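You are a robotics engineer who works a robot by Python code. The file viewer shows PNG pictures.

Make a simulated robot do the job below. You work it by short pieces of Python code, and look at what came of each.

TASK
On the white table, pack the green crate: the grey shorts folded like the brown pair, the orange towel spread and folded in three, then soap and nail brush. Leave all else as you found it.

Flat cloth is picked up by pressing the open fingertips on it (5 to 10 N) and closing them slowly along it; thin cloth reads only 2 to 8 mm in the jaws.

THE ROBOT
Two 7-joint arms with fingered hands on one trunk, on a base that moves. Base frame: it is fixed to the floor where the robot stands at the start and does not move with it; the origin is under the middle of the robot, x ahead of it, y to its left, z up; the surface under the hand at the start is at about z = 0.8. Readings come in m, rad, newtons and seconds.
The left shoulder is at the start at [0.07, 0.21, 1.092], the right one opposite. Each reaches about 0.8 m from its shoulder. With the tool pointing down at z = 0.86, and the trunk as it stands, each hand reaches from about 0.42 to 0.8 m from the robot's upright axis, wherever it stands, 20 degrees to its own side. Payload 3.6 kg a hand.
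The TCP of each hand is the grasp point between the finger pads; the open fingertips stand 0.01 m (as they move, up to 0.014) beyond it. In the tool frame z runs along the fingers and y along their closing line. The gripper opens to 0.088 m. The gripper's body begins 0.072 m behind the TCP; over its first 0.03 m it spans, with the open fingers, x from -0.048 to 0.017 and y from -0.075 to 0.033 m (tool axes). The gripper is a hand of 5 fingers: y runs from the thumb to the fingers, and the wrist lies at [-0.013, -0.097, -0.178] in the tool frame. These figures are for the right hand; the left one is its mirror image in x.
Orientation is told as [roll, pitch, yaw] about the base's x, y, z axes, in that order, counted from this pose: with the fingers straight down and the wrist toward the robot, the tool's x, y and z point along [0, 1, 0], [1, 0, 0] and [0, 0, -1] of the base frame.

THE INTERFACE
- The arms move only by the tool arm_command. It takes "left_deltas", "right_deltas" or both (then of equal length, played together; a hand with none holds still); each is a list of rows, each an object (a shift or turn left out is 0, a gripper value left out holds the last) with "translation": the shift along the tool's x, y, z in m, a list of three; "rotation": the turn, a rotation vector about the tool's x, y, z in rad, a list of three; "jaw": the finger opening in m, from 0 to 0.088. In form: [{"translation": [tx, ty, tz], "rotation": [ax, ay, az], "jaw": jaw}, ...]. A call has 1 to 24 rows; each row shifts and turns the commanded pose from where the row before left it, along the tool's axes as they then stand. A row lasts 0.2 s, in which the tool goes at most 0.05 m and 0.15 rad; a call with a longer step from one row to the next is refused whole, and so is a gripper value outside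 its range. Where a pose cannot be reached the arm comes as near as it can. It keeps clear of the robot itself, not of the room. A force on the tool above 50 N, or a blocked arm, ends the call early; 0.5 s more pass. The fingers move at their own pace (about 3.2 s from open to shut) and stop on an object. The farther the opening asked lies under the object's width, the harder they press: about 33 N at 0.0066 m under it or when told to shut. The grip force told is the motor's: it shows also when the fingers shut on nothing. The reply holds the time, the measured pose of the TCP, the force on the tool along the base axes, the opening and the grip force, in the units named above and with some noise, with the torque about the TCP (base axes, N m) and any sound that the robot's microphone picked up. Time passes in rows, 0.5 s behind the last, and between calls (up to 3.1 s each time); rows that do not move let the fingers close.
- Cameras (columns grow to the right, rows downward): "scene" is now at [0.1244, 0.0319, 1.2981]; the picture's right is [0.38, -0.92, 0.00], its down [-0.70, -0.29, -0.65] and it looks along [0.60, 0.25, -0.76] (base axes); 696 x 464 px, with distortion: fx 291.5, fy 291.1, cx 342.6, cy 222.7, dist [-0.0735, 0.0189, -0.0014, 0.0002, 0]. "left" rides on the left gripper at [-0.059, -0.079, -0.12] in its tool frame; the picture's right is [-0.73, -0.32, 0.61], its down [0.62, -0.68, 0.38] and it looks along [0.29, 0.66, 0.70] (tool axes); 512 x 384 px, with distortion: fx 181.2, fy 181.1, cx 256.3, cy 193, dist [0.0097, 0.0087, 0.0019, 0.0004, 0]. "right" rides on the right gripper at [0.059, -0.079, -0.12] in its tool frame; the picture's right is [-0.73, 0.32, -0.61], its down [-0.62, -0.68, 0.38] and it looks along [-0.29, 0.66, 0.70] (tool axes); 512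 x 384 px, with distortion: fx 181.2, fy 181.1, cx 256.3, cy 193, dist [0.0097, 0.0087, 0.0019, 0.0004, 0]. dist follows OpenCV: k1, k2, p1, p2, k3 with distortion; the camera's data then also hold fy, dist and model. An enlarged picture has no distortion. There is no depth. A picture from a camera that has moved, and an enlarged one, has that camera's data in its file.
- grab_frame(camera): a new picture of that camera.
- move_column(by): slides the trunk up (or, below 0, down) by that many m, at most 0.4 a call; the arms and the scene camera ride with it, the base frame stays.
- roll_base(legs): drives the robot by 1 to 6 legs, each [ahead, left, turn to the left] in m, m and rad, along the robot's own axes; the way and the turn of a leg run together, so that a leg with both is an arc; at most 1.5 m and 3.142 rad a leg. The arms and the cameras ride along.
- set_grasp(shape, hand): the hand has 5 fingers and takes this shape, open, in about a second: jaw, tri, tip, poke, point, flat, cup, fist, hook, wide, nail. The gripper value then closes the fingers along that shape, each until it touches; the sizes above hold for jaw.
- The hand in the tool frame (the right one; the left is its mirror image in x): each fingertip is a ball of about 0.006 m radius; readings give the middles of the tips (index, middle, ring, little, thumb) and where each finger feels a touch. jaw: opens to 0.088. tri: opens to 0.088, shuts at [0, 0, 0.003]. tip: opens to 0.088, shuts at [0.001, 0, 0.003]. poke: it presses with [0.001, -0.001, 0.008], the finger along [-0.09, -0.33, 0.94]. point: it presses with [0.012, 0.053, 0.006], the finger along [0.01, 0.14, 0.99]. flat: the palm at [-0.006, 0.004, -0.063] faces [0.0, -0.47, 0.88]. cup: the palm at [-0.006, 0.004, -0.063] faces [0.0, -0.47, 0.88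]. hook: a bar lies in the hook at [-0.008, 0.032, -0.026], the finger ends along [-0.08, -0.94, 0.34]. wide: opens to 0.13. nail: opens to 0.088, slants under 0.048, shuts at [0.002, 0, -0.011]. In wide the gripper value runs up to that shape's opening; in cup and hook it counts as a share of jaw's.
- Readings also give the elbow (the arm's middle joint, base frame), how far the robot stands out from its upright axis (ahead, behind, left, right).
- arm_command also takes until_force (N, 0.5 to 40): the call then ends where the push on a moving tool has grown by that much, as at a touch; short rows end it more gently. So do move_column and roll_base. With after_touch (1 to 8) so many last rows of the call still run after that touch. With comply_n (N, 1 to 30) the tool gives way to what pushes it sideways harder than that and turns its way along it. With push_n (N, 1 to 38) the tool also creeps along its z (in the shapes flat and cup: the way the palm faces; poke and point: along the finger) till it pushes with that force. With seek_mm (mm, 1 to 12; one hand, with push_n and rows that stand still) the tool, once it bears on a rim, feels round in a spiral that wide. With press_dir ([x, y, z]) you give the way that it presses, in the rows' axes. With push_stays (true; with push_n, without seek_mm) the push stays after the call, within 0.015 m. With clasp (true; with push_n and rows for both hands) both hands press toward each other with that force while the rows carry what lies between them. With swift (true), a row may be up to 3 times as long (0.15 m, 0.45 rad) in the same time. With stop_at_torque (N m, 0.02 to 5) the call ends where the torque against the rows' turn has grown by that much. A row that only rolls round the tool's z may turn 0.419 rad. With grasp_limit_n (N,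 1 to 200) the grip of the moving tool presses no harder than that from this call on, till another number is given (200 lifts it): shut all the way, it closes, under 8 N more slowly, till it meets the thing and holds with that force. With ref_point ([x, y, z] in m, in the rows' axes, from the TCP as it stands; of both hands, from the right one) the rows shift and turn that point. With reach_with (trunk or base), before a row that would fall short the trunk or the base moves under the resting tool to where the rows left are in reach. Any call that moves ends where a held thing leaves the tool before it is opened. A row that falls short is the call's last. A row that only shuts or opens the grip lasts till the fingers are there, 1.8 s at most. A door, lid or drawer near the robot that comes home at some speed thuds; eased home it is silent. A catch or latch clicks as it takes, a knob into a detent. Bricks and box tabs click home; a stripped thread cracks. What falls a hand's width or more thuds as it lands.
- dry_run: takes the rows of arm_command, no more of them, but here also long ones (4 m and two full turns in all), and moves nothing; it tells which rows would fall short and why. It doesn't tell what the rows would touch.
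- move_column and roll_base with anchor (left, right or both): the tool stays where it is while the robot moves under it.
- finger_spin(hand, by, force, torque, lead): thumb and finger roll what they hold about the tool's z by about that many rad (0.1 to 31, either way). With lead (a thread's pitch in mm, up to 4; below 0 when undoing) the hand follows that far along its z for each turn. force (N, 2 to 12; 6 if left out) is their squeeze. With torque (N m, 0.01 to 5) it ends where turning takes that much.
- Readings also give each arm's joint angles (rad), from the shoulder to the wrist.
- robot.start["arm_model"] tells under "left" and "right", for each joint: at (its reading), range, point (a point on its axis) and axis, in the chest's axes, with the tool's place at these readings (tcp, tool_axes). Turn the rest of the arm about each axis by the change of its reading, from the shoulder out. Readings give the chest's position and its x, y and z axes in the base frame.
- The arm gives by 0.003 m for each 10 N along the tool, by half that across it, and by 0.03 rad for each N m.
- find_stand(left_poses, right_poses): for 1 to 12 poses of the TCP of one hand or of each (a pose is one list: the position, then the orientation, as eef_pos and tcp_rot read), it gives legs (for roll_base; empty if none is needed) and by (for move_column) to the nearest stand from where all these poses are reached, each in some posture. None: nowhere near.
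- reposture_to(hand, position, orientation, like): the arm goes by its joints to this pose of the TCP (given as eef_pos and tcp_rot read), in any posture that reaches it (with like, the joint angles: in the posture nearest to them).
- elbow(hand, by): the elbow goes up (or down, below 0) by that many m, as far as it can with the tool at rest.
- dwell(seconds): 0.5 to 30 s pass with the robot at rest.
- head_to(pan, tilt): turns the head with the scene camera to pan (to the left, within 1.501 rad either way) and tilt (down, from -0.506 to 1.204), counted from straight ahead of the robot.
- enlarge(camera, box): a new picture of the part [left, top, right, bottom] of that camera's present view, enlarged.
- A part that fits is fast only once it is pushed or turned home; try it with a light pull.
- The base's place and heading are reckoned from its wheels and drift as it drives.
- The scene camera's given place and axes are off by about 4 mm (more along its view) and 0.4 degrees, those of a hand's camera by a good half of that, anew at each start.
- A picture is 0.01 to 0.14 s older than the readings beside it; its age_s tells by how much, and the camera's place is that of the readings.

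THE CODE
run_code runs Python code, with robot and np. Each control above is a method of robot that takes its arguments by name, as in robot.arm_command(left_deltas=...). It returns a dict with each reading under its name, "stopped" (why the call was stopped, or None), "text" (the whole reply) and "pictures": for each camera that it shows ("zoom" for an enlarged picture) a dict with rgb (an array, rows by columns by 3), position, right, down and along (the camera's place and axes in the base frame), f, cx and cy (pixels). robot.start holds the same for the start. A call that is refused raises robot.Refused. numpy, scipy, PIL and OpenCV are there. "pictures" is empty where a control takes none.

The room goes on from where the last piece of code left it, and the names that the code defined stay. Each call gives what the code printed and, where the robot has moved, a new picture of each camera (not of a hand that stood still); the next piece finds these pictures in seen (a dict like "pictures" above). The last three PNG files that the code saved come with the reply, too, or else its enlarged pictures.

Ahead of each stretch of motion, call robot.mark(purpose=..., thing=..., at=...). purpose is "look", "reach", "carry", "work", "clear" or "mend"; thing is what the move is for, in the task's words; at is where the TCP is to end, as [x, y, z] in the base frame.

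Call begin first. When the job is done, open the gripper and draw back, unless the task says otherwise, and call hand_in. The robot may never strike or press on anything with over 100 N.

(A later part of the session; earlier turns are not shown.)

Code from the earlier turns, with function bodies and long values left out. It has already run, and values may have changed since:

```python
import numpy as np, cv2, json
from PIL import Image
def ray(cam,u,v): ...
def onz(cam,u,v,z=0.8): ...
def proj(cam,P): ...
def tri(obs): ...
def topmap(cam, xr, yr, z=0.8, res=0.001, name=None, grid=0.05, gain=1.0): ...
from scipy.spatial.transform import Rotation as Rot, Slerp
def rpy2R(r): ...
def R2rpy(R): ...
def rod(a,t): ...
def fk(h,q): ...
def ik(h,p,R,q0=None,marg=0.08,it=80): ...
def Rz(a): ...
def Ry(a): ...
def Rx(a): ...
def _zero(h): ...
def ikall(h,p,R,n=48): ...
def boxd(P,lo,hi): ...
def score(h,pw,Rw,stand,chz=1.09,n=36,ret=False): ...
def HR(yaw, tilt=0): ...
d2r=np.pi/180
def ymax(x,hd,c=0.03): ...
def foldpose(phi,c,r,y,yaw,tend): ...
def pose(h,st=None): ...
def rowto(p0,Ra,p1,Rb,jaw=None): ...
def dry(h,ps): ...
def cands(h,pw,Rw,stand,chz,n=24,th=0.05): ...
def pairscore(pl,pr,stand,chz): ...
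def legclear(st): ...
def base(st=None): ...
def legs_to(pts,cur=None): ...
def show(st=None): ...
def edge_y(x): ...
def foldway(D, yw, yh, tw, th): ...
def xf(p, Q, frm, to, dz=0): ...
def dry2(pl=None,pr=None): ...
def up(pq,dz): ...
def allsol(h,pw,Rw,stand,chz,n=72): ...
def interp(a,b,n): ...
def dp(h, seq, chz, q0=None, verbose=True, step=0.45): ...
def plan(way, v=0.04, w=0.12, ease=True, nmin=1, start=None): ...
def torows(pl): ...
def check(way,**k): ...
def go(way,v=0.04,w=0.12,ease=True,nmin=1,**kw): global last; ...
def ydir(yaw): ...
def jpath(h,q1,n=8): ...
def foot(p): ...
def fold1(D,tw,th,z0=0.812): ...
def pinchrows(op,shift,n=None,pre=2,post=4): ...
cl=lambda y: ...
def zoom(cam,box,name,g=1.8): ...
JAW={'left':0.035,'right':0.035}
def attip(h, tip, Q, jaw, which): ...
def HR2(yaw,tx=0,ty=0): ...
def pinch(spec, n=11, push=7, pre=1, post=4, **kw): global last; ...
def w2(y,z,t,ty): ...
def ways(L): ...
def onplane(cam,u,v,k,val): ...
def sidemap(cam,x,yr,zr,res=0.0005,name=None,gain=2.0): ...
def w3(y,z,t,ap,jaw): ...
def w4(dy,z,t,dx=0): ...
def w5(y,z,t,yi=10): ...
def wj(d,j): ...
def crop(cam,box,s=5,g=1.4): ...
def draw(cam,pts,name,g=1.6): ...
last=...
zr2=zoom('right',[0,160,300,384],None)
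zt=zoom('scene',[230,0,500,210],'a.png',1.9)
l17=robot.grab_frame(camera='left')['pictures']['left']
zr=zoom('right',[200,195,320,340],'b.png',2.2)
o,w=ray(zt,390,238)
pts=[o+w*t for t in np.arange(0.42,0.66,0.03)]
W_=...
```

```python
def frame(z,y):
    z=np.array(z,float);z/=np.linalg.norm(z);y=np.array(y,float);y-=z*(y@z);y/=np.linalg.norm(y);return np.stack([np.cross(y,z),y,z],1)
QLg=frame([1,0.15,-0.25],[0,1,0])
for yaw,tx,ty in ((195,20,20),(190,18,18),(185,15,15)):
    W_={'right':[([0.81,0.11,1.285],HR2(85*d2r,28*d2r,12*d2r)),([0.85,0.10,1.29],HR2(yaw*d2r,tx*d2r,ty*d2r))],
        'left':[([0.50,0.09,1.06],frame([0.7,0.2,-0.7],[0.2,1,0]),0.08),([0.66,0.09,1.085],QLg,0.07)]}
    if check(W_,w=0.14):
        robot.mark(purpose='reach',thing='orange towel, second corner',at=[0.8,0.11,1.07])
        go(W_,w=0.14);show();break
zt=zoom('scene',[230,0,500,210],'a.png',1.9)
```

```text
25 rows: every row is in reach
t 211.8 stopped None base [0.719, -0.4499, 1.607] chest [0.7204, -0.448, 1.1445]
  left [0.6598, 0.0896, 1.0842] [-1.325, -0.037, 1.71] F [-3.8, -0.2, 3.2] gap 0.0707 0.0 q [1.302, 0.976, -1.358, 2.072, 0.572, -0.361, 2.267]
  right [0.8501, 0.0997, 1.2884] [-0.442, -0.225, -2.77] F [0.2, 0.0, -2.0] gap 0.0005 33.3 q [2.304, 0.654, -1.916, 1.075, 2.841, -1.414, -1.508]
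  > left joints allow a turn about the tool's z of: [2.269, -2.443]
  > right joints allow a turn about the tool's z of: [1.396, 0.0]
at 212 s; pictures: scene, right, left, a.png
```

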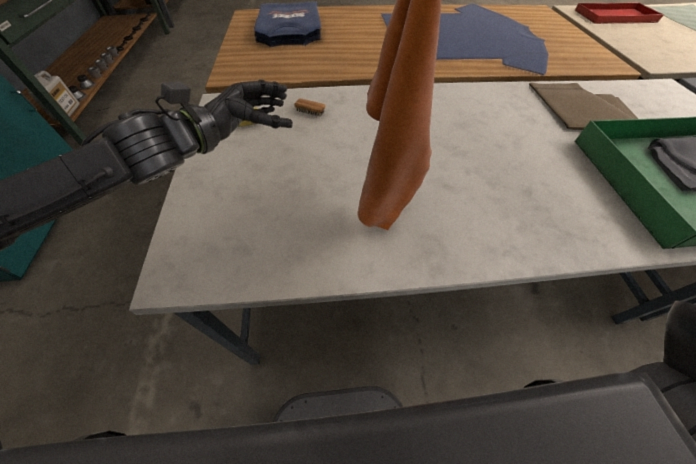

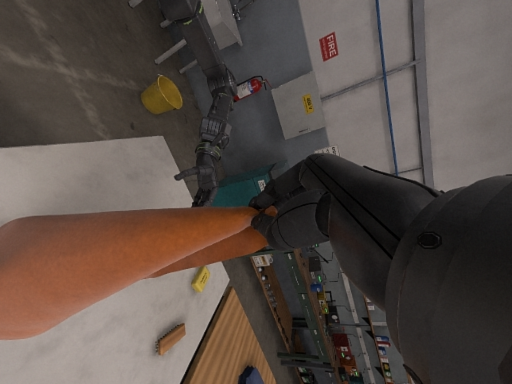

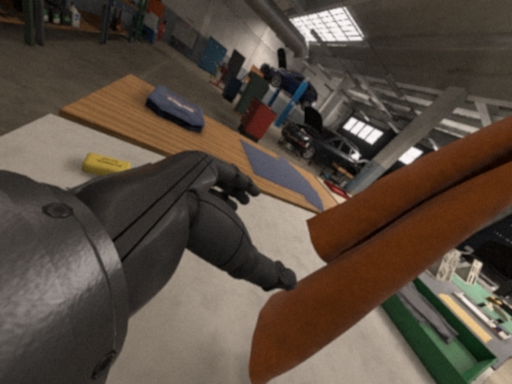

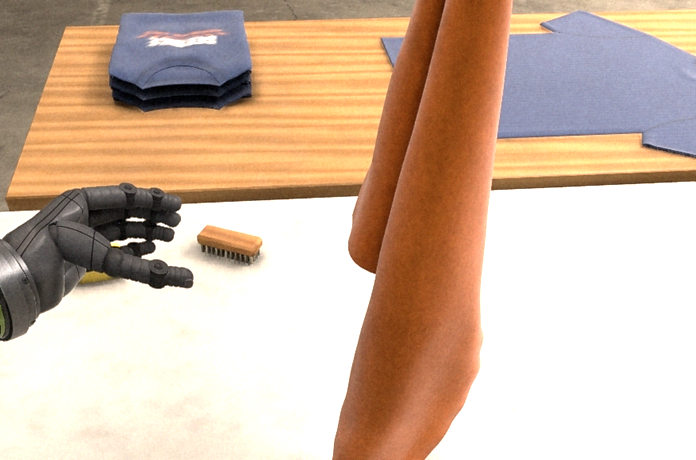

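```python
l18=robot.grab_frame(camera='left')['pictures']['left']
zt=zoom('scene',[300,0,500,240],'a.png',2.2)
zl=zoom('left',[230,130,470,384],'b.png',2.6)
zr=zoom('right',[0,160,300,384],'c.png',1.7)
```

```text
at 215 s; pictures: a.png, b.png, c.png
```

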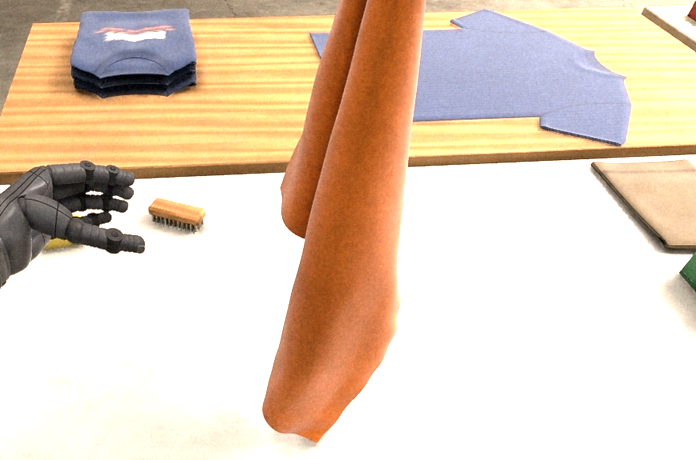

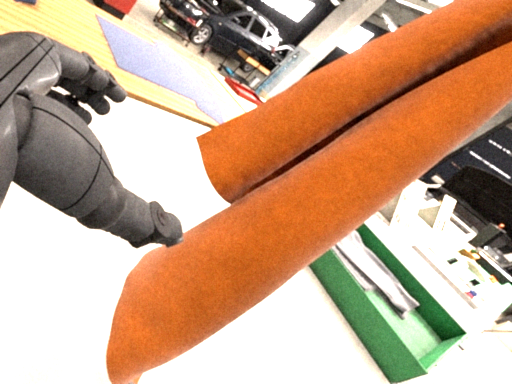

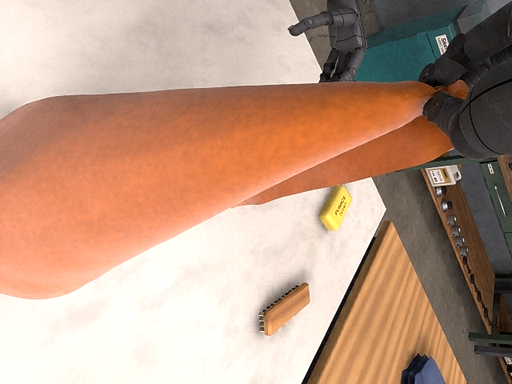

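```python
P0=pose('right')[0]
for n,obs in (('corner',[(zt,281,188),(zl,197,138)]),('corner3',[(zt,281,188),(zl,197,138),(zr,258,204)]),('bottom edge',[(zt,296,234),(zl,232,203)])):
    p,e=tri(obs);print(n,p.round(3),e,np.linalg.norm(p-P0).round(3))
# epipolar matches along the flap's outlines
def epi(camA,uv,camB,poly):
    o,w=ray(camA,*uv);best=None
    poly=np.array(poly,float)
    for a,b in zip(poly,poly[1:]):
        for t in np.linspace(0,1,40):
            q=a+(b-a)*t;p,e=tri([(camA,*uv),(camB,*q)])
            if best is None or e[0]<best[0]:best=(e[0],p.round(3),q.round(0))
    return best
for uv in [(300,137),(313,90),(340,10)]:print('upper edge',epi(zt,uv,zl,[(197,138),(260,103),(340,57),(450,5)]))
for uv in [(282,205),(286,225),(296,234)]:print('low edge',epi(zt,uv,zl,[(197,138),(206,172),(218,192),(232,203)]))
z1=zoom('scene',[355,70,415,130],'a.png',2.6);z2=zoom('left',[290,185,390,275],'b.png',3.2);z3=zoom('right',[120,225,280,300],'c.png',2.2)
```

```text
corner [0.798 0.169 1.054] [0.0008, 0.0008] 0.25
corner3 [0.797 0.177 1.056] [0.0063, 0.0067, 0.0124] 0.251
bottom edge [0.804 0.098 1.049] [0.0007, 0.0007] 0.244
upper edge (0.0002, array([0.811, 0.162, 1.105]), array([242., 113.]))
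upper edge (0.0003, array([0.817, 0.154, 1.147]), array([285.,  89.]))
upper edge (0.0, array([0.828, 0.143, 1.204]), array([357.,  49.]))
low edge (0.0, array([0.797, 0.146, 1.049]), array([202., 158.]))
low edge (0.0001, array([0.798, 0.12 , 1.044]), array([212., 183.]))
low edge (0.0, array([0.806, 0.106, 1.044]), array([225., 197.]))
at 215 s; pictures: a.png, b.png, c.png
```

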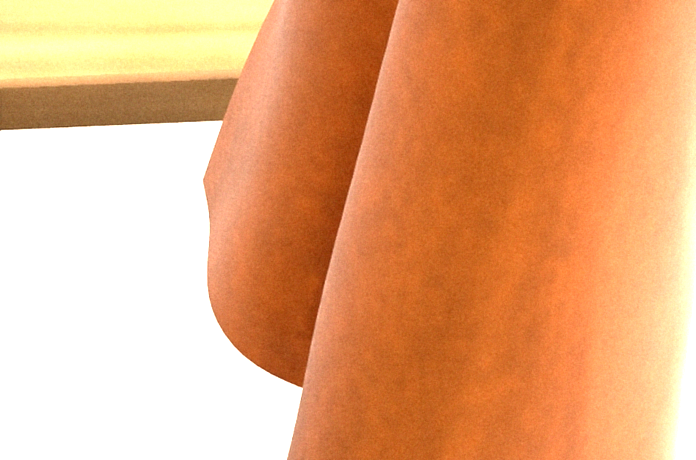

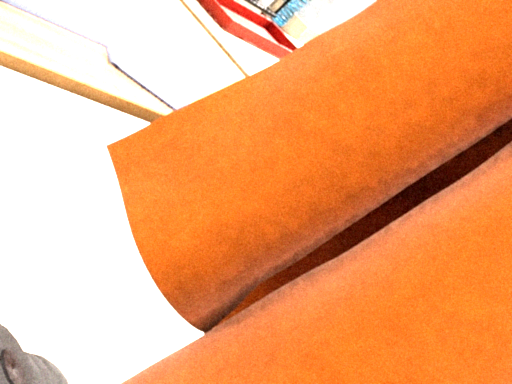

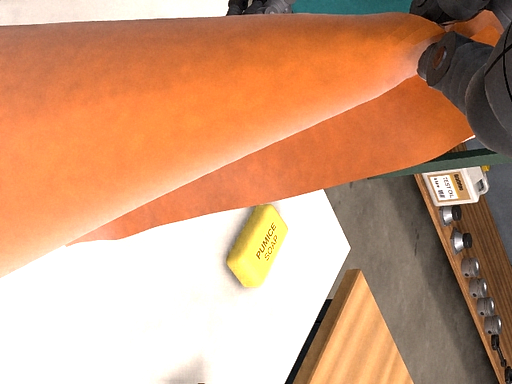

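```python
b_=base();chz=last['chest position'][2];PR,QR_=pose('right');off=np.array([0.798,0.169,1.054])-PR
def az(a,pitch=0): return np.array([np.cos(a)*np.cos(pitch),np.sin(a)*np.cos(pitch),-np.sin(pitch)])
res=[]
for x in np.arange(0.65,0.96,0.05):
  for y in (-0.08,-0.04,0.0,0.05):
    for Dl in (0,15,30,45):
      pr=(np.array([x,y,1.285]),Rz(Dl*d2r)@QR_);sR=score('right',*pr,b_,chz)
      if sR<0.03:continue
      c=pr[0]+Rz(Dl*d2r)@off;fd=az((90+Dl)*d2r)
      for m in (0,15,30):
        for pit in (0,20):
          a=(-90+Dl+m)*d2r;Ql=frame(az(a,pit*d2r),az(a+np.pi/2))
          g=c-0.025*fd+[0,0,0.02]
          s=min(sR,score('left',g,Ql,b_,chz),score('left',g-0.06*Ql[:,2],Ql,b_,chz))
          if s>0.03:res.append((round(float(s),2),round(float(x),2),y,Dl,m,pit))
for m in (0,15,30):print(m,sorted([r_ for r_ in res if r_[4]==m],reverse=True)[:6])
```

```text
0 [(0.11, 0.7, -0.08, 30, 0, 20), (0.07, 0.75, -0.08, 30, 0, 20), (0.07, 0.75, -0.08, 30, 0, 0)]
15 [(0.22, 0.65, -0.08, 30, 15, 20), (0.19, 0.8, -0.08, 15, 15, 20), (0.19, 0.75, -0.08, 15, 15, 20), (0.17, 0.8, -0.08, 15, 15, 0), (0.15, 0.7, -0.08, 30, 15, 20), (0.15, 0.7, -0.08, 30, 15, 0)]
30 [(0.3, 0.75, -0.08, 15, 30, 20), (0.3, 0.75, -0.08, 15, 30, 0), (0.29, 0.7, -0.08, 15, 30, 20), (0.28, 0.85, -0.08, 0, 30, 20), (0.28, 0.7, -0.04, 15, 30, 20), (0.25, 0.8, -0.08, 0, 30, 20)]
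at 215 s; pictures: none, as the robot has not moved
```

```python
robot.mark(purpose='reach',thing='orange towel, second corner',at=[0.8,0.14,1.075])
last=robot.roll_base(legs=legs_to([(0.835,-0.272,91.5*d2r)]),anchor='right');show()
```

```text
t 215.4 stopped None base [0.719, -0.4499, 1.607] chest [0.7204, -0.4479, 1.1445]
  left [0.6599, 0.0895, 1.0841] [-1.325, -0.037, 1.709] F [-4.0, -0.5, 3.1] gap 0.0707 0.1 q [1.302, 0.976, -1.358, 2.072, 0.572, -0.36, 2.265]
  right [0.8502, 0.0998, 1.2884] [-0.442, -0.225, -2.77] F [0.1, -0.1, -2.4] gap 0.0005 33.0 q [2.304, 0.654, -1.916, 1.075, 2.841, -1.414, -1.508]
  > cut short: leg 1
at 215 s; pictures: scene
```

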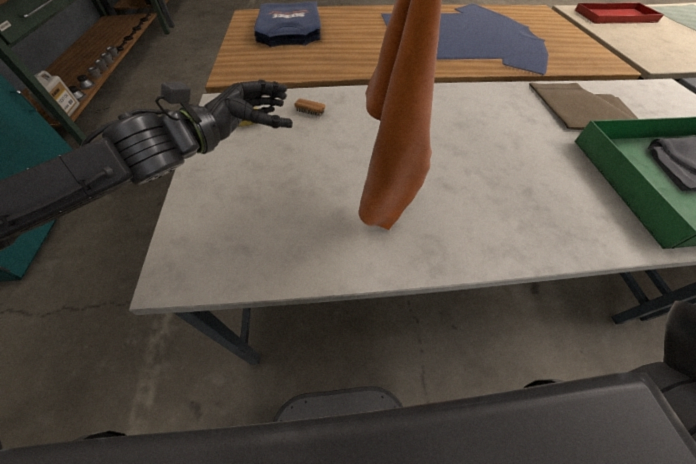

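```python
b_=base();PR,QR_=pose('right')
for Dl,m in ((15,20),(10,25),(5,30)):
    pr=(np.array([0.76,-0.075,1.285]),Rz(Dl*d2r)@QR_);c=pr[0]+Rz(Dl*d2r)@off;fd=az((90+Dl)*d2r)
    a=(-90+Dl+m)*d2r;Ql=frame(az(a,15*d2r),az(a+np.pi/2));g=c-0.025*fd+[0,0,0.02]
    pre=g-0.075*Ql[:,2]
    W_={'right':[([0.80,0.0,1.287],QR_),pr,pr],'left':[([0.63,0.085,1.09],frame(az(-15*d2r,15*d2r),az(75*d2r)),0.065),(pre+[-0.01,0,0],Ql,0.06),(g,Ql,0.06)]}
    print(Dl,m,c.round(3),pre.round(3))
    if check(W_,v=0.025):break
```

```text
15 20 [ 0.692 -0.022  1.051] [0.657 0.014 1.09 ]
15 rows: every row is in reach
at 216 s; pictures: scene
```

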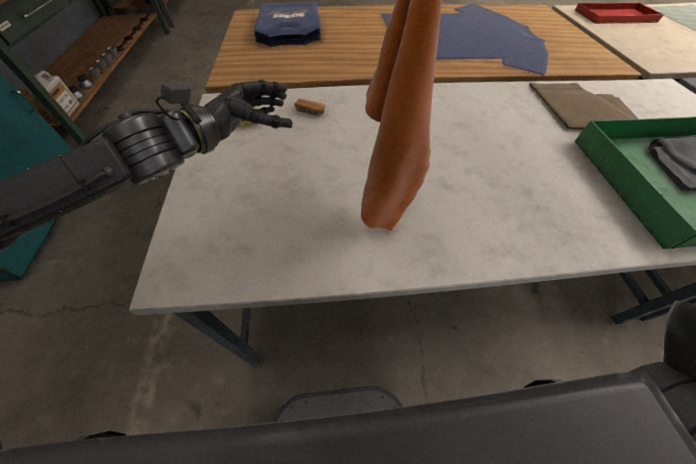

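```python
robot.mark(purpose='reach',thing='orange towel, second corner',at=g.tolist())
go({h:W_[h][:2] for h in W_},v=0.02,w=0.09);show()
```

```text
t 219.8 stopped None base [0.719, -0.4499, 1.607] chest [0.7205, -0.448, 1.1443]
  left [0.6464, 0.0137, 1.0898] [-1.309, 0.007, 0.616] F [-0.5, -2.5, 2.3] gap 0.0612 0.0 q [1.936, 0.644, -2.224, 1.44, 0.267, 1.215, 2.67]
  right [0.7598, -0.0753, 1.2853] [-0.438, -0.223, -2.508] F [0.2, 0.3, -1.6] gap 0.0004 32.9 q [2.201, 0.812, -1.449, 1.749, 2.697, -1.225, -1.136]
  > left joints allow a turn about the tool's z of: [0.524, -0.349]
  > right joints allow a turn about the tool's z of: [2.793, -0.349]
at 220 s; pictures: scene, right, left
```

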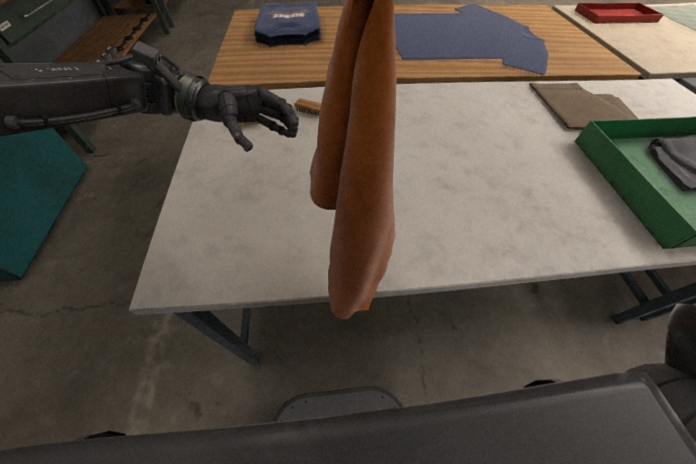

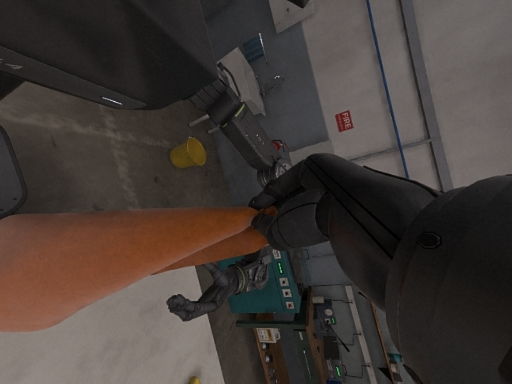

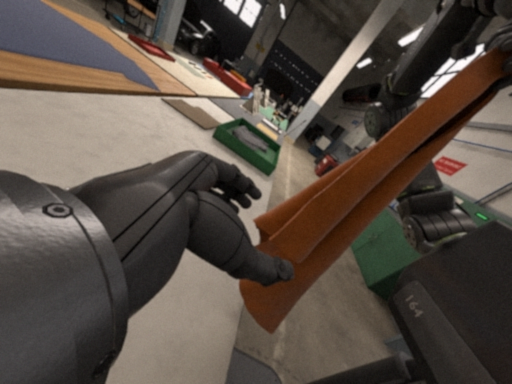

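```python
zt=zoom('scene',[220,40,440,260],'a.png',2.2)
zl=zoom('left',[190,130,430,350],'b.png',2.6)
```

```text
at 222 s; pictures: a.png, b.png
```

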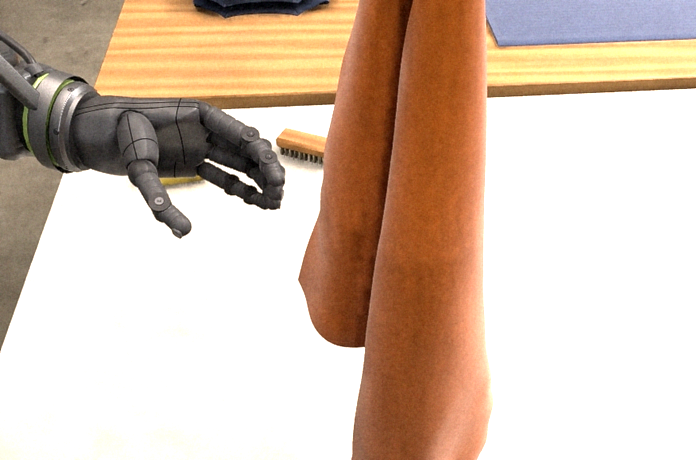

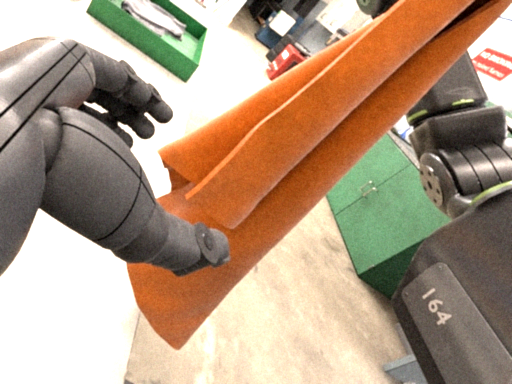

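```python
c,e=tri([(zt,299,280),(zl,186,197)]);print(c.round(4),e)
for uv in [(308,245),(320,212),(327,150),(345,60)]:print('upper edge',epi(zt,uv,zl,[(186,197),(255,128),(300,92),(370,30)]))
for uv in [(308,310),(318,333),(340,346)]:print('low edge',epi(zt,uv,zl,[(186,197),(210,215),(232,228)]))
print(last['left_fingertips'],Ql.round(2))
```

```text
[ 0.6898 -0.0194  1.0464] [0.0014, 0.0014]
upper edge (0.0001, array([ 0.698, -0.022,  1.079]), array([220., 163.]))
upper edge (0.0002, array([ 0.708, -0.025,  1.108]), array([253., 130.]))
upper edge (0.0002, array([ 0.716, -0.033,  1.156]), array([318.,  76.]))
upper edge (0.0066, array([ 0.727, -0.037,  1.197]), array([370.,  30.]))
low edge (0.0, array([ 0.695, -0.046,  1.042]), array([215., 218.]))
low edge (0.0001, array([ 0.701, -0.064,  1.038]), array([230., 227.]))
low edge (0.0001, array([ 0.716, -0.066,  1.026]), array([224., 223.]))
[[-0.0047, 0.0357, 0.0029], [0.0089, 0.036, 0.0032], [0.0224, 0.0368, 0.0], [0.0358, 0.0375, -0.0103], [0.0003, -0.0373, 0.0032]] [[-0.15  0.82  0.55]
 [ 0.21  0.57 -0.79]
 [-0.97  0.   -0.26]]
at 222 s; pictures: none, as the robot has not moved
```

```python
g=np.array([0.701,-0.043,1.065])
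W_={'left':[(g-0.035*Ql[:,2]+0.003*Ql[:,1],Ql,0.058),(g,Ql,0.05)]}
if check(W_,v=0.02):
    go(W_,v=0.018)
    robot.mark(purpose='work',thing='pinch the second corner of the orange towel',at=g.tolist())
    last=robot.arm_command(left_deltas=[{'jaw':0.0},{},{},{}]);JAW['left']=0.0;show();print(last['left_fingertips'])
    zt=zoom('scene',[220,40,440,260],'a.png',2.2);zl=zoom('left',[190,130,370,310],'b.png',2.6)
```

```text
6 rows: every row is in reach
t 229.6 stopped None base [0.719, -0.4499, 1.607] chest [0.7206, -0.4481, 1.1443]
  left [0.7015, -0.0428, 1.0655] [-1.309, -0.005, 0.609] F [-0.3, -2.3, 3.5] gap 0.0 32.9 q [1.916, 0.658, -2.192, 1.726, 0.283, 0.944, 2.592]
  right [0.76, -0.075, 1.285] [-0.438, -0.225, -2.508] F [0.2, 0.3, -2.4] gap 0.0004 33.0 q [2.201, 0.812, -1.45, 1.749, 2.697, -1.225, -1.136]
  > left_mean force: [-0.46, -2.33, 2.78]
  > right_mean force: [0.23, 0.24, -1.89]
  > left joints allow a turn about the tool's z of: [0.873, -0.524]
[[-0.0053, 0.0027, 0.0037], [0.0088, 0.0014, 0.0026], [0.0234, -0.001, 0.0012], [0.035, -0.0002, -0.0105], [0.0007, -0.0052, 0.0032]]
at 230 s; pictures: scene, left, a.png, b.png
```

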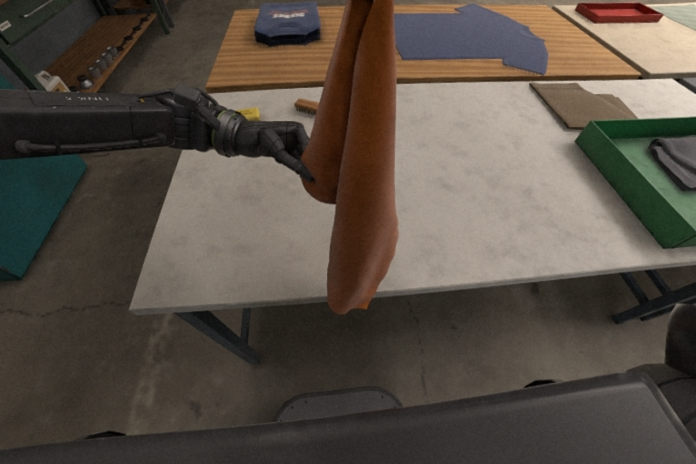

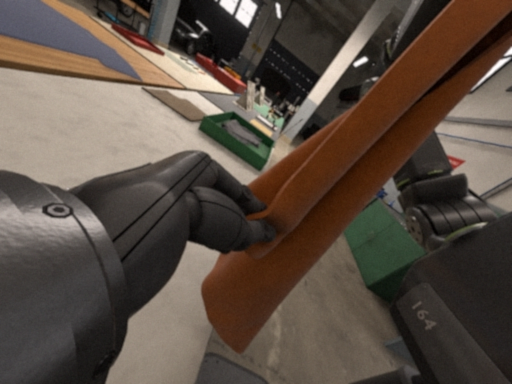

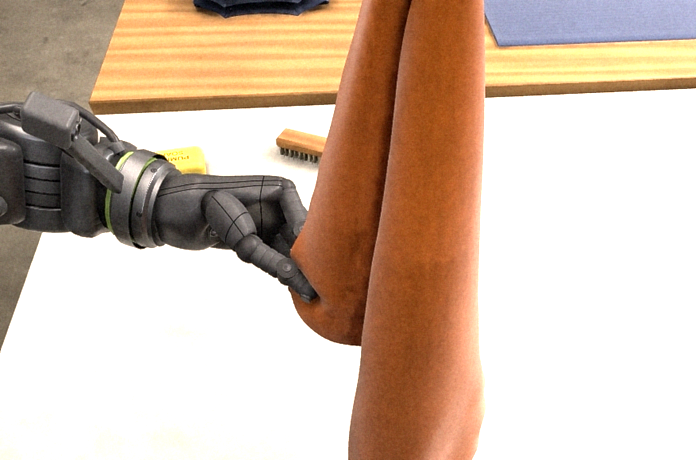

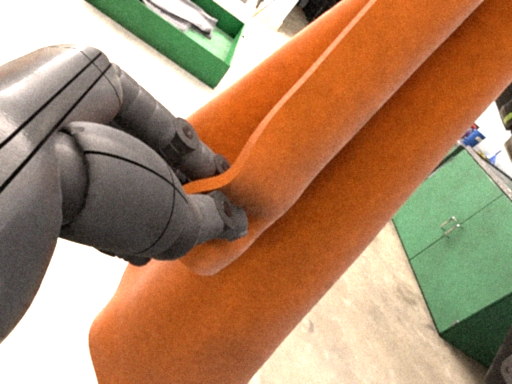

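```python
pL,QLc=pose('left');pR,QRc=pose('right')
def sl2(A_,B_,f): return Slerp([0,1],Rot.from_matrix([A_,B_]))(f).as_matrix()
QLs=HR2(80*d2r,12*d2r,-12*d2r);QRs=HR2(188*d2r,12*d2r,32*d2r)
W_={'left':[([0.675,-0.025,1.10],sl2(QLc,QLs,0.3)),([0.65,-0.005,1.17],sl2(QLc,QLs,0.65)),([0.645,0.01,1.245],QLs)],
    'right':[([0.79,-0.05,1.283],sl2(QRc,QRs,0.3)),([0.84,-0.015,1.275],sl2(QRc,QRs,0.65)),([0.872,0.015,1.245],QRs)]}
pl=plan(W_,v=0.02,w=0.11);print([round(float(np.linalg.norm(a[0]-b[0])),3) for a,b in zip(pl['left'],pl['right'])])
if check(W_,v=0.02,w=0.11):
    robot.mark(purpose='work',thing='spread the orange towel',at=[0.872,0.015,1.245])
    go(W_,v=0.02,w=0.11);show()
```

```text
[0.229, 0.228, 0.225, 0.222, 0.219, 0.217, 0.215, 0.215, 0.216, 0.217, 0.217, 0.218, 0.219, 0.221, 0.225, 0.227]
15 rows: left hand would fall short: row 9, 10, 11, 12, 13, 14, 15 (row 9: joint 3, 7 at its end (1 is at the shoulder); short by 0.014 m and 0.087 rad; another posture of the arm reaches the last pose; with reach_with the robot looks for a place from which the rows are in reach)
at 231 s; pictures: scene
```

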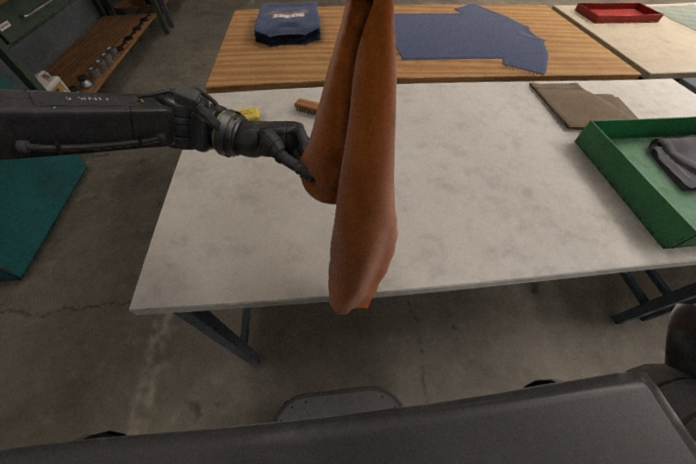

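```python
def tryW(Q1,Q2):
    return {'left':[([0.672,-0.02,1.095],Q1),([0.65,-0.005,1.17],Q2),([0.645,0.01,1.245],QLs)],
    'right':[([0.79,-0.05,1.283],sl2(QRc,QRs,0.3)),([0.84,-0.015,1.275],sl2(QRc,QRs,0.65)),([0.872,0.015,1.245],QRs)]}
for a1,p1,a2,p2 in ((0,15,20,40),(10,10,30,35),(20,5,35,30),(-10,5,25,25)):
    Q1=frame(az(a1*d2r,p1*d2r),az((a1+90)*d2r));Q2=frame(az(a2*d2r,p2*d2r),az((a2*0.6+90)*d2r))
    W_=tryW(Q1,Q2);print(a1,p1,a2,p2)
    if check(W_,v=0.02,w=0.12):
        robot.mark(purpose='work',thing='spread the orange towel',at=[0.872,0.015,1.245])
        go(W_,v=0.02,w=0.12);show();break
```

```text
0 15 20 40
21 rows: every row is in reach
t 236.2 stopped None base [0.719, -0.4499, 1.607] chest [0.7211, -0.4485, 1.1444]
  left [0.6451, 0.0096, 1.2447] [-0.167, -0.246, 1.395] F [-0.1, 0.0, 0.2] gap 0.0 33.2 q [2.459, 0.74, -1.74, 2.007, 1.611, -1.14, 1.206]
  right [0.8717, 0.0143, 1.2458] [-0.332, -0.508, -2.855] F [-1.6, 0.4, -1.1] gap 0.0004 32.7 q [1.998, 1.073, -1.484, 1.616, 2.731, -1.222, -1.19]
  > left joints allow a turn about the tool's z of: [1.745, -1.396]
  > right joints allow a turn about the tool's z of: [3.142, -0.175]
at 236 s; pictures: scene, right, left
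```

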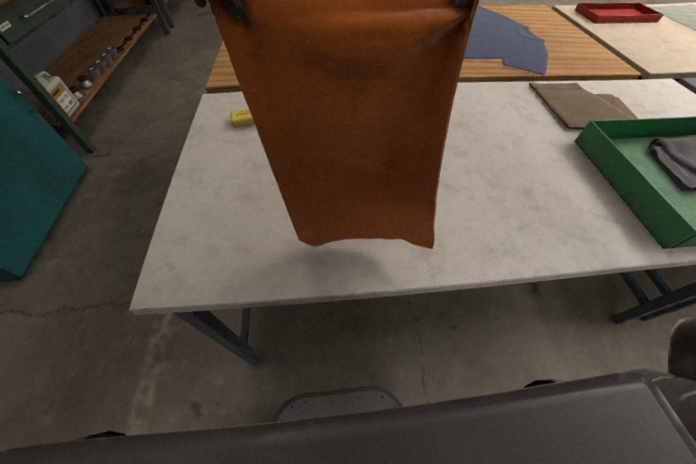

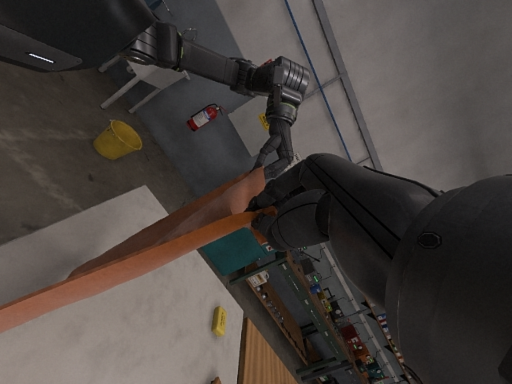

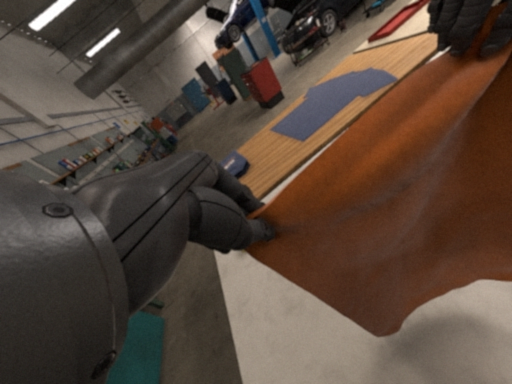

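```python
s19=robot.grab_frame(camera='scene')['pictures']['scene'];l19=robot.grab_frame(camera='left')['pictures']['left']
Image.fromarray(np.clip(np.hstack([s19['rgb'][:384,150:550],l19['rgb']])*1.5,0,255).astype(np.uint8)).save('a.png')
print(tri([(seen['scene'],316,247),(seen['left'],382,335)]),onplane(seen['scene'],434,248,1,0.0))
b_=base();RIDE=np.array([0.0,0.14,0]);b2=b_+RIDE
def wt(y,z,txl,txr,yr,ty=32,xc=0.758,d=0.229):
    return {'left':(np.array([xc-d/2,y-0.004,z]),HR2(72*d2r,txl*d2r,-15*d2r)),'right':(np.array([xc+d/2,y+0.004,z]),HR2(yr*d2r,txr*d2r,ty*d2r))}
Wa=ways([wt(-0.06,1.20,10,10,185),wt(-0.02,1.135,5,8,183),wt(0.05,1.05,0,5,180),wt(0.10,0.99,-3,3,178)])
Wb=ways([wt(0.31,0.91,-10,0,172,28),wt(0.37,0.83,-15,0,165,25)])
check({h:Wa[h]+[xf(*x,b2,b_) for x in Wb[h]] for h in Wa},v=0.03)
```

```text
(array([0.67699263, 0.00406065, 0.79025401]), [0.0093, 0.0093]) [0.95577169 0.         0.76613323]
20 rows: right hand would fall short: row 18, 19, 20 (row 18: joint 6 at its end (1 is at the shoulder); short by 0.008 m and 0.017 rad; no clear posture reaches the last pose from here; it does with the base 0.1 m ahead and 0.0 to the left; it does with the tool turned by [0.454, -0.14, -0.209] rad about the base axes; with reach_with the robot looks for a place from which the rows are in reach)
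at 238 s; pictures: scene, a.png
```

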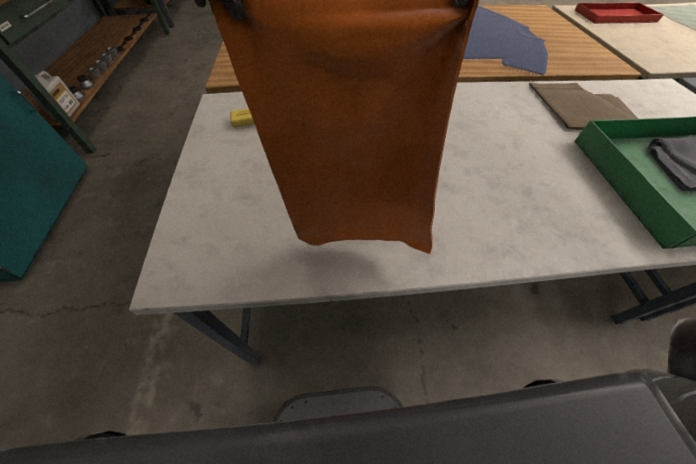

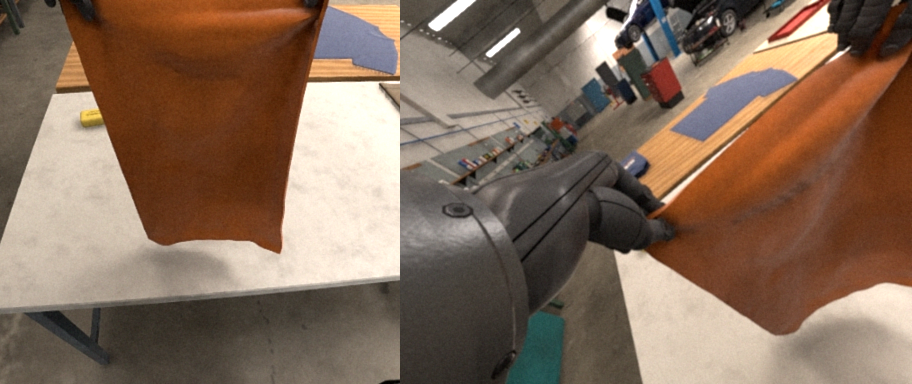

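```python
RIDE=np.array([0.0,0.16,0]);b2=b_+RIDE
Wa=ways([wt(-0.05,1.20,10,10,185),wt(-0.015,1.135,5,8,183),wt(0.055,1.05,0,5,180),wt(0.11,0.98,-3,3,176,28)])
for yr,ty,tx,ye in ((168,22,5,0.365),(165,18,8,0.365),(160,15,10,0.365),(160,15,10,0.355)):
    Wb=ways([wt(0.32,0.905,-10,4,172,25),wt(ye,0.83,-15,tx,yr,ty)])
    print(yr,ty,tx,ye)
    if check({h:Wa[h]+[xf(*x,b2,b_) for x in Wb[h]] for h in Wa},v=0.03):break
robot.mark(purpose='work',thing='lay the orange towel out flat',at=Wb['right'][-1][0].tolist())
go(Wa,v=0.028);show()
```

```text
168 22 5 0.365
19 rows: every row is in reach
t 241.9 stopped None base [0.719, -0.4499, 1.607] chest [0.7211, -0.4478, 1.1449]
  left [0.6439, 0.1055, 0.9801] [-0.265, -0.031, 1.26] F [1.8, -0.6, 1.0] gap 0.0 32.8 q [1.89, 0.675, -1.981, 1.815, 1.347, -0.677, 1.045]
  right [0.8716, 0.1126, 0.9792] [-0.016, -0.49, 3.091] F [-2.6, -0.9, 0.3] gap 0.0002 33.2 q [1.353, 0.922, -1.4, 1.37, 2.531, -1.072, -1.372]
  > left joints allow a turn about the tool's z of: [1.571, -1.92]
  > right joints allow a turn about the tool's z of: [0.873, -0.349]
at 242 s; pictures: scene, right, left
```

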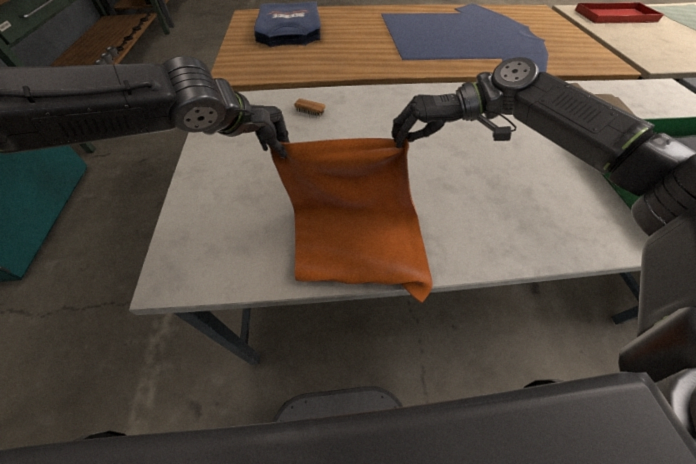

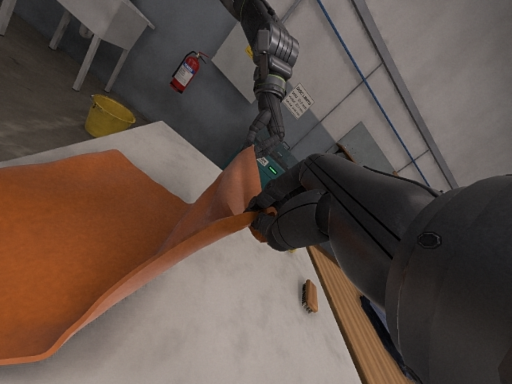

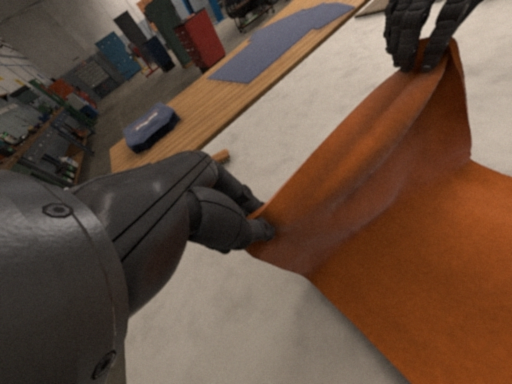

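```python
last=robot.roll_base(legs=legs_to([b_+[0.0,0.15,0]]));show()
bn=base();print(bn)
Wb=ways([wt(0.32,0.905,-10,4,172,25),wt(0.365,0.832,-15,5,168,22)])
if check(Wb,v=0.022):
    go(Wb,v=0.022);show()
    zt=zoom('scene',[230,150,480,360],'a.png',1.6)
```

```text
t 244.4 stopped None base [0.721, -0.301, 1.603] chest [0.7208, -0.2969, 1.1449]
  left [0.6448, 0.256, 0.9791] [-0.265, -0.024, 1.26] F [1.4, -0.6, 0.9] gap 0.0 32.8 q [1.89, 0.675, -1.981, 1.813, 1.354, -0.681, 1.042]
  right [0.8727, 0.2631, 0.9786] [-0.014, -0.489, 3.087] F [-3.6, -0.6, -0.2] gap 0.0002 32.9 q [1.354, 0.92, -1.4, 1.368, 2.531, -1.073, -1.37]
[ 0.721 -0.301  1.603]
10 rows: right hand would fall short: row 9, 10 (row 9: the arm is stretched; short by 0.007 m and 0.0 rad; the last pose is in reach with the trunk moved by -0.05 m; with reach_with the robot looks for a place from which the rows are in reach)
at 245 s; pictures: scene, right, left
```

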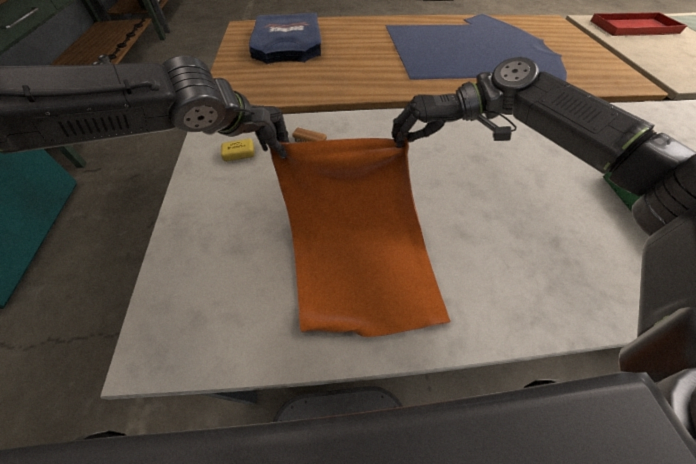

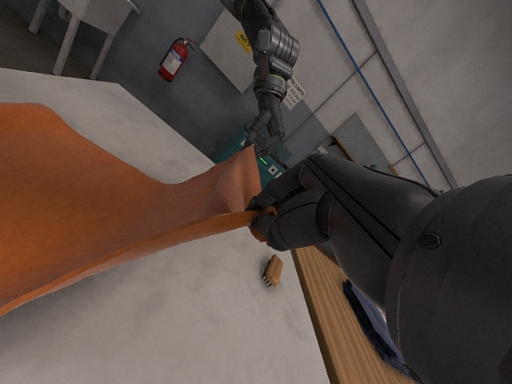

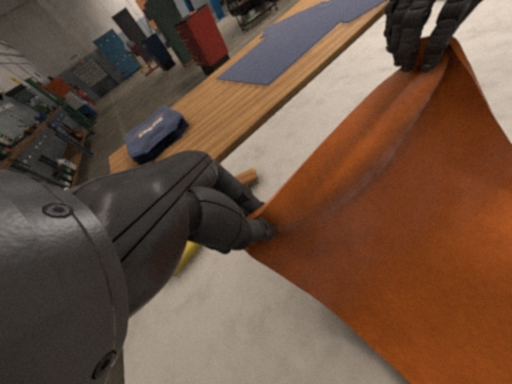

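```python
zt=zoom('scene',[280,260,470,370],'a.png',1.8)
z2=zoom('scene',[230,130,480,360],None)
topmap(z2,(0.55,0.98),(-0.13,0.3),z=0.805,res=0.001,grid=0.05,gain=1.6,name='b.png')
zr=zoom('right',[0,70,150,200],'c.png',1.8)
```

```text
at 245 s; pictures: a.png, b.png, c.png
```

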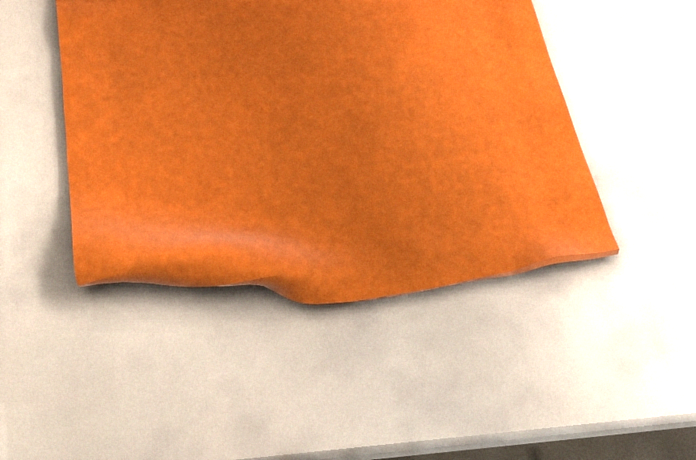

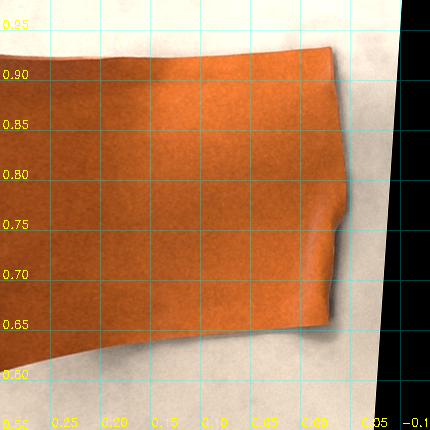

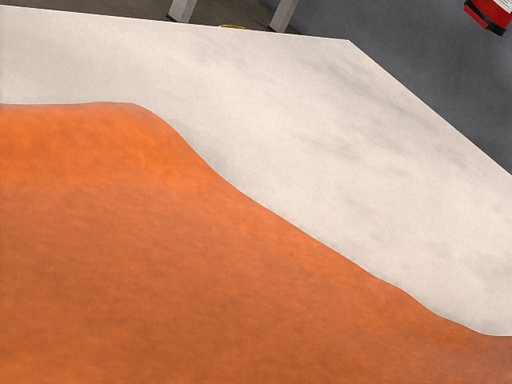

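```python
Wb=ways([wt(0.305,0.905,-10,4,172,25,xc=0.762),wt(0.345,0.832,-18,5,170,25,xc=0.764)])
if check(Wb,v=0.022):
    go(Wb,v=0.022);show()
    zt=zoom('scene',[230,130,480,360],'a.png',1.6)
```

```text
9 rows: every row is in reach
t 247.3 stopped None base [0.721, -0.3009, 1.603] chest [0.7206, -0.2972, 1.1452]
  left [0.6502, 0.3408, 0.8323] [-0.346, 0.218, 1.257] F [2.6, -0.8, 1.0] gap 0.0 32.8 q [1.443, 0.316, -1.82, 0.942, 1.843, -0.763, 0.323]
  right [0.8784, 0.3506, 0.8316] [-0.016, -0.445, 2.993] F [-3.1, -0.4, 0.0] gap 0.0002 33.1 q [1.201, 0.353, -1.312, 0.281, 2.487, -1.339, -1.808]
  > left joints allow a turn about the tool's z of: [0.524, -1.047]
  > right joints allow a turn about the tool's z of: [1.047, 0.0]
at 247 s; pictures: scene, right, left, a.png
```

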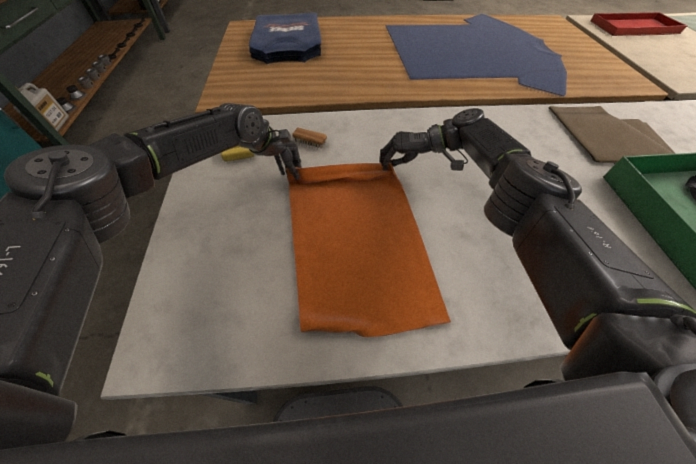

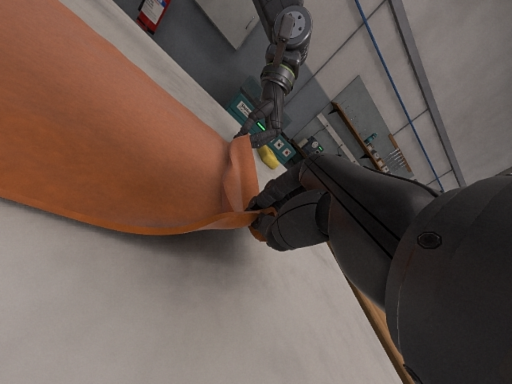

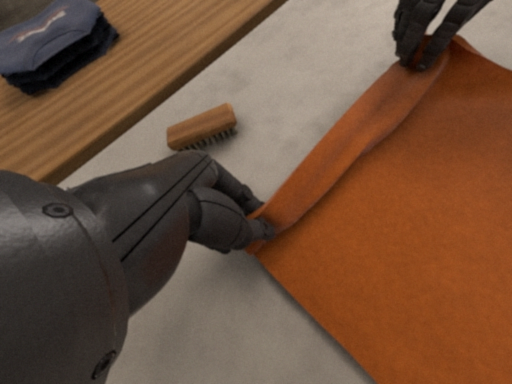

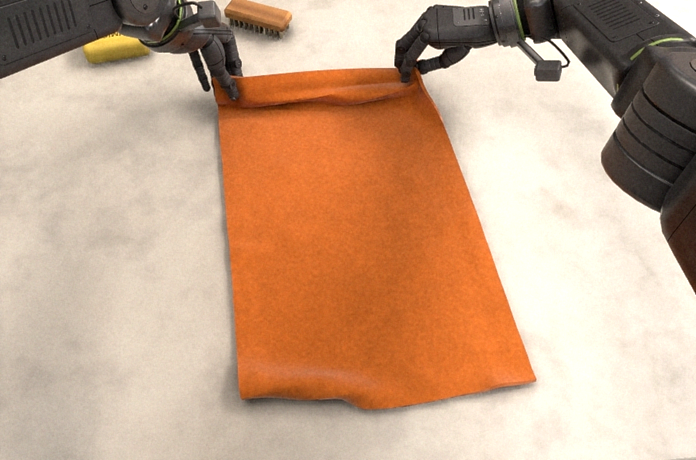

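```python
for yr,ty,tx,ye in ((160,15,8,0.385),(150,12,10,0.385),(145,8,12,0.385),(140,5,15,0.385),(140,5,15,0.375)):
    Wb=ways([wt(ye,0.826,-18,tx,yr,ty,xc=0.764,d=0.226)]);print(yr,ty,tx,ye)
    if check(Wb,v=0.012,w=0.1):
        go(Wb,v=0.012,w=0.1);show();break
zt=zoom('scene',[230,130,480,360],'a.png',1.6)
```

```text
160 15 8 0.385
5 rows: every row is in reach
t 249.0 stopped None base [0.721, -0.3009, 1.603] chest [0.7206, -0.2969, 1.1442]
  left [0.6508, 0.3822, 0.8256] [-0.347, 0.22, 1.26] F [2.3, -1.6, 0.9] gap 0.0 33.3 q [1.346, -0.056, -1.642, 0.141, 2.009, -0.962, -0.164]
  right [0.8765, 0.3893, 0.8266] [-0.04, -0.297, 2.815] F [-2.2, -1.1, -0.5] gap 0.0002 32.9 q [1.253, 0.264, -1.34, 0.185, 2.37, -1.159, -1.672]
  > left joints allow a turn about the tool's z of: [0.0, -0.524]
  > right joints allow a turn about the tool's z of: [0.0, 0.0]
at 249 s; pictures: scene, right, left, a.png
```

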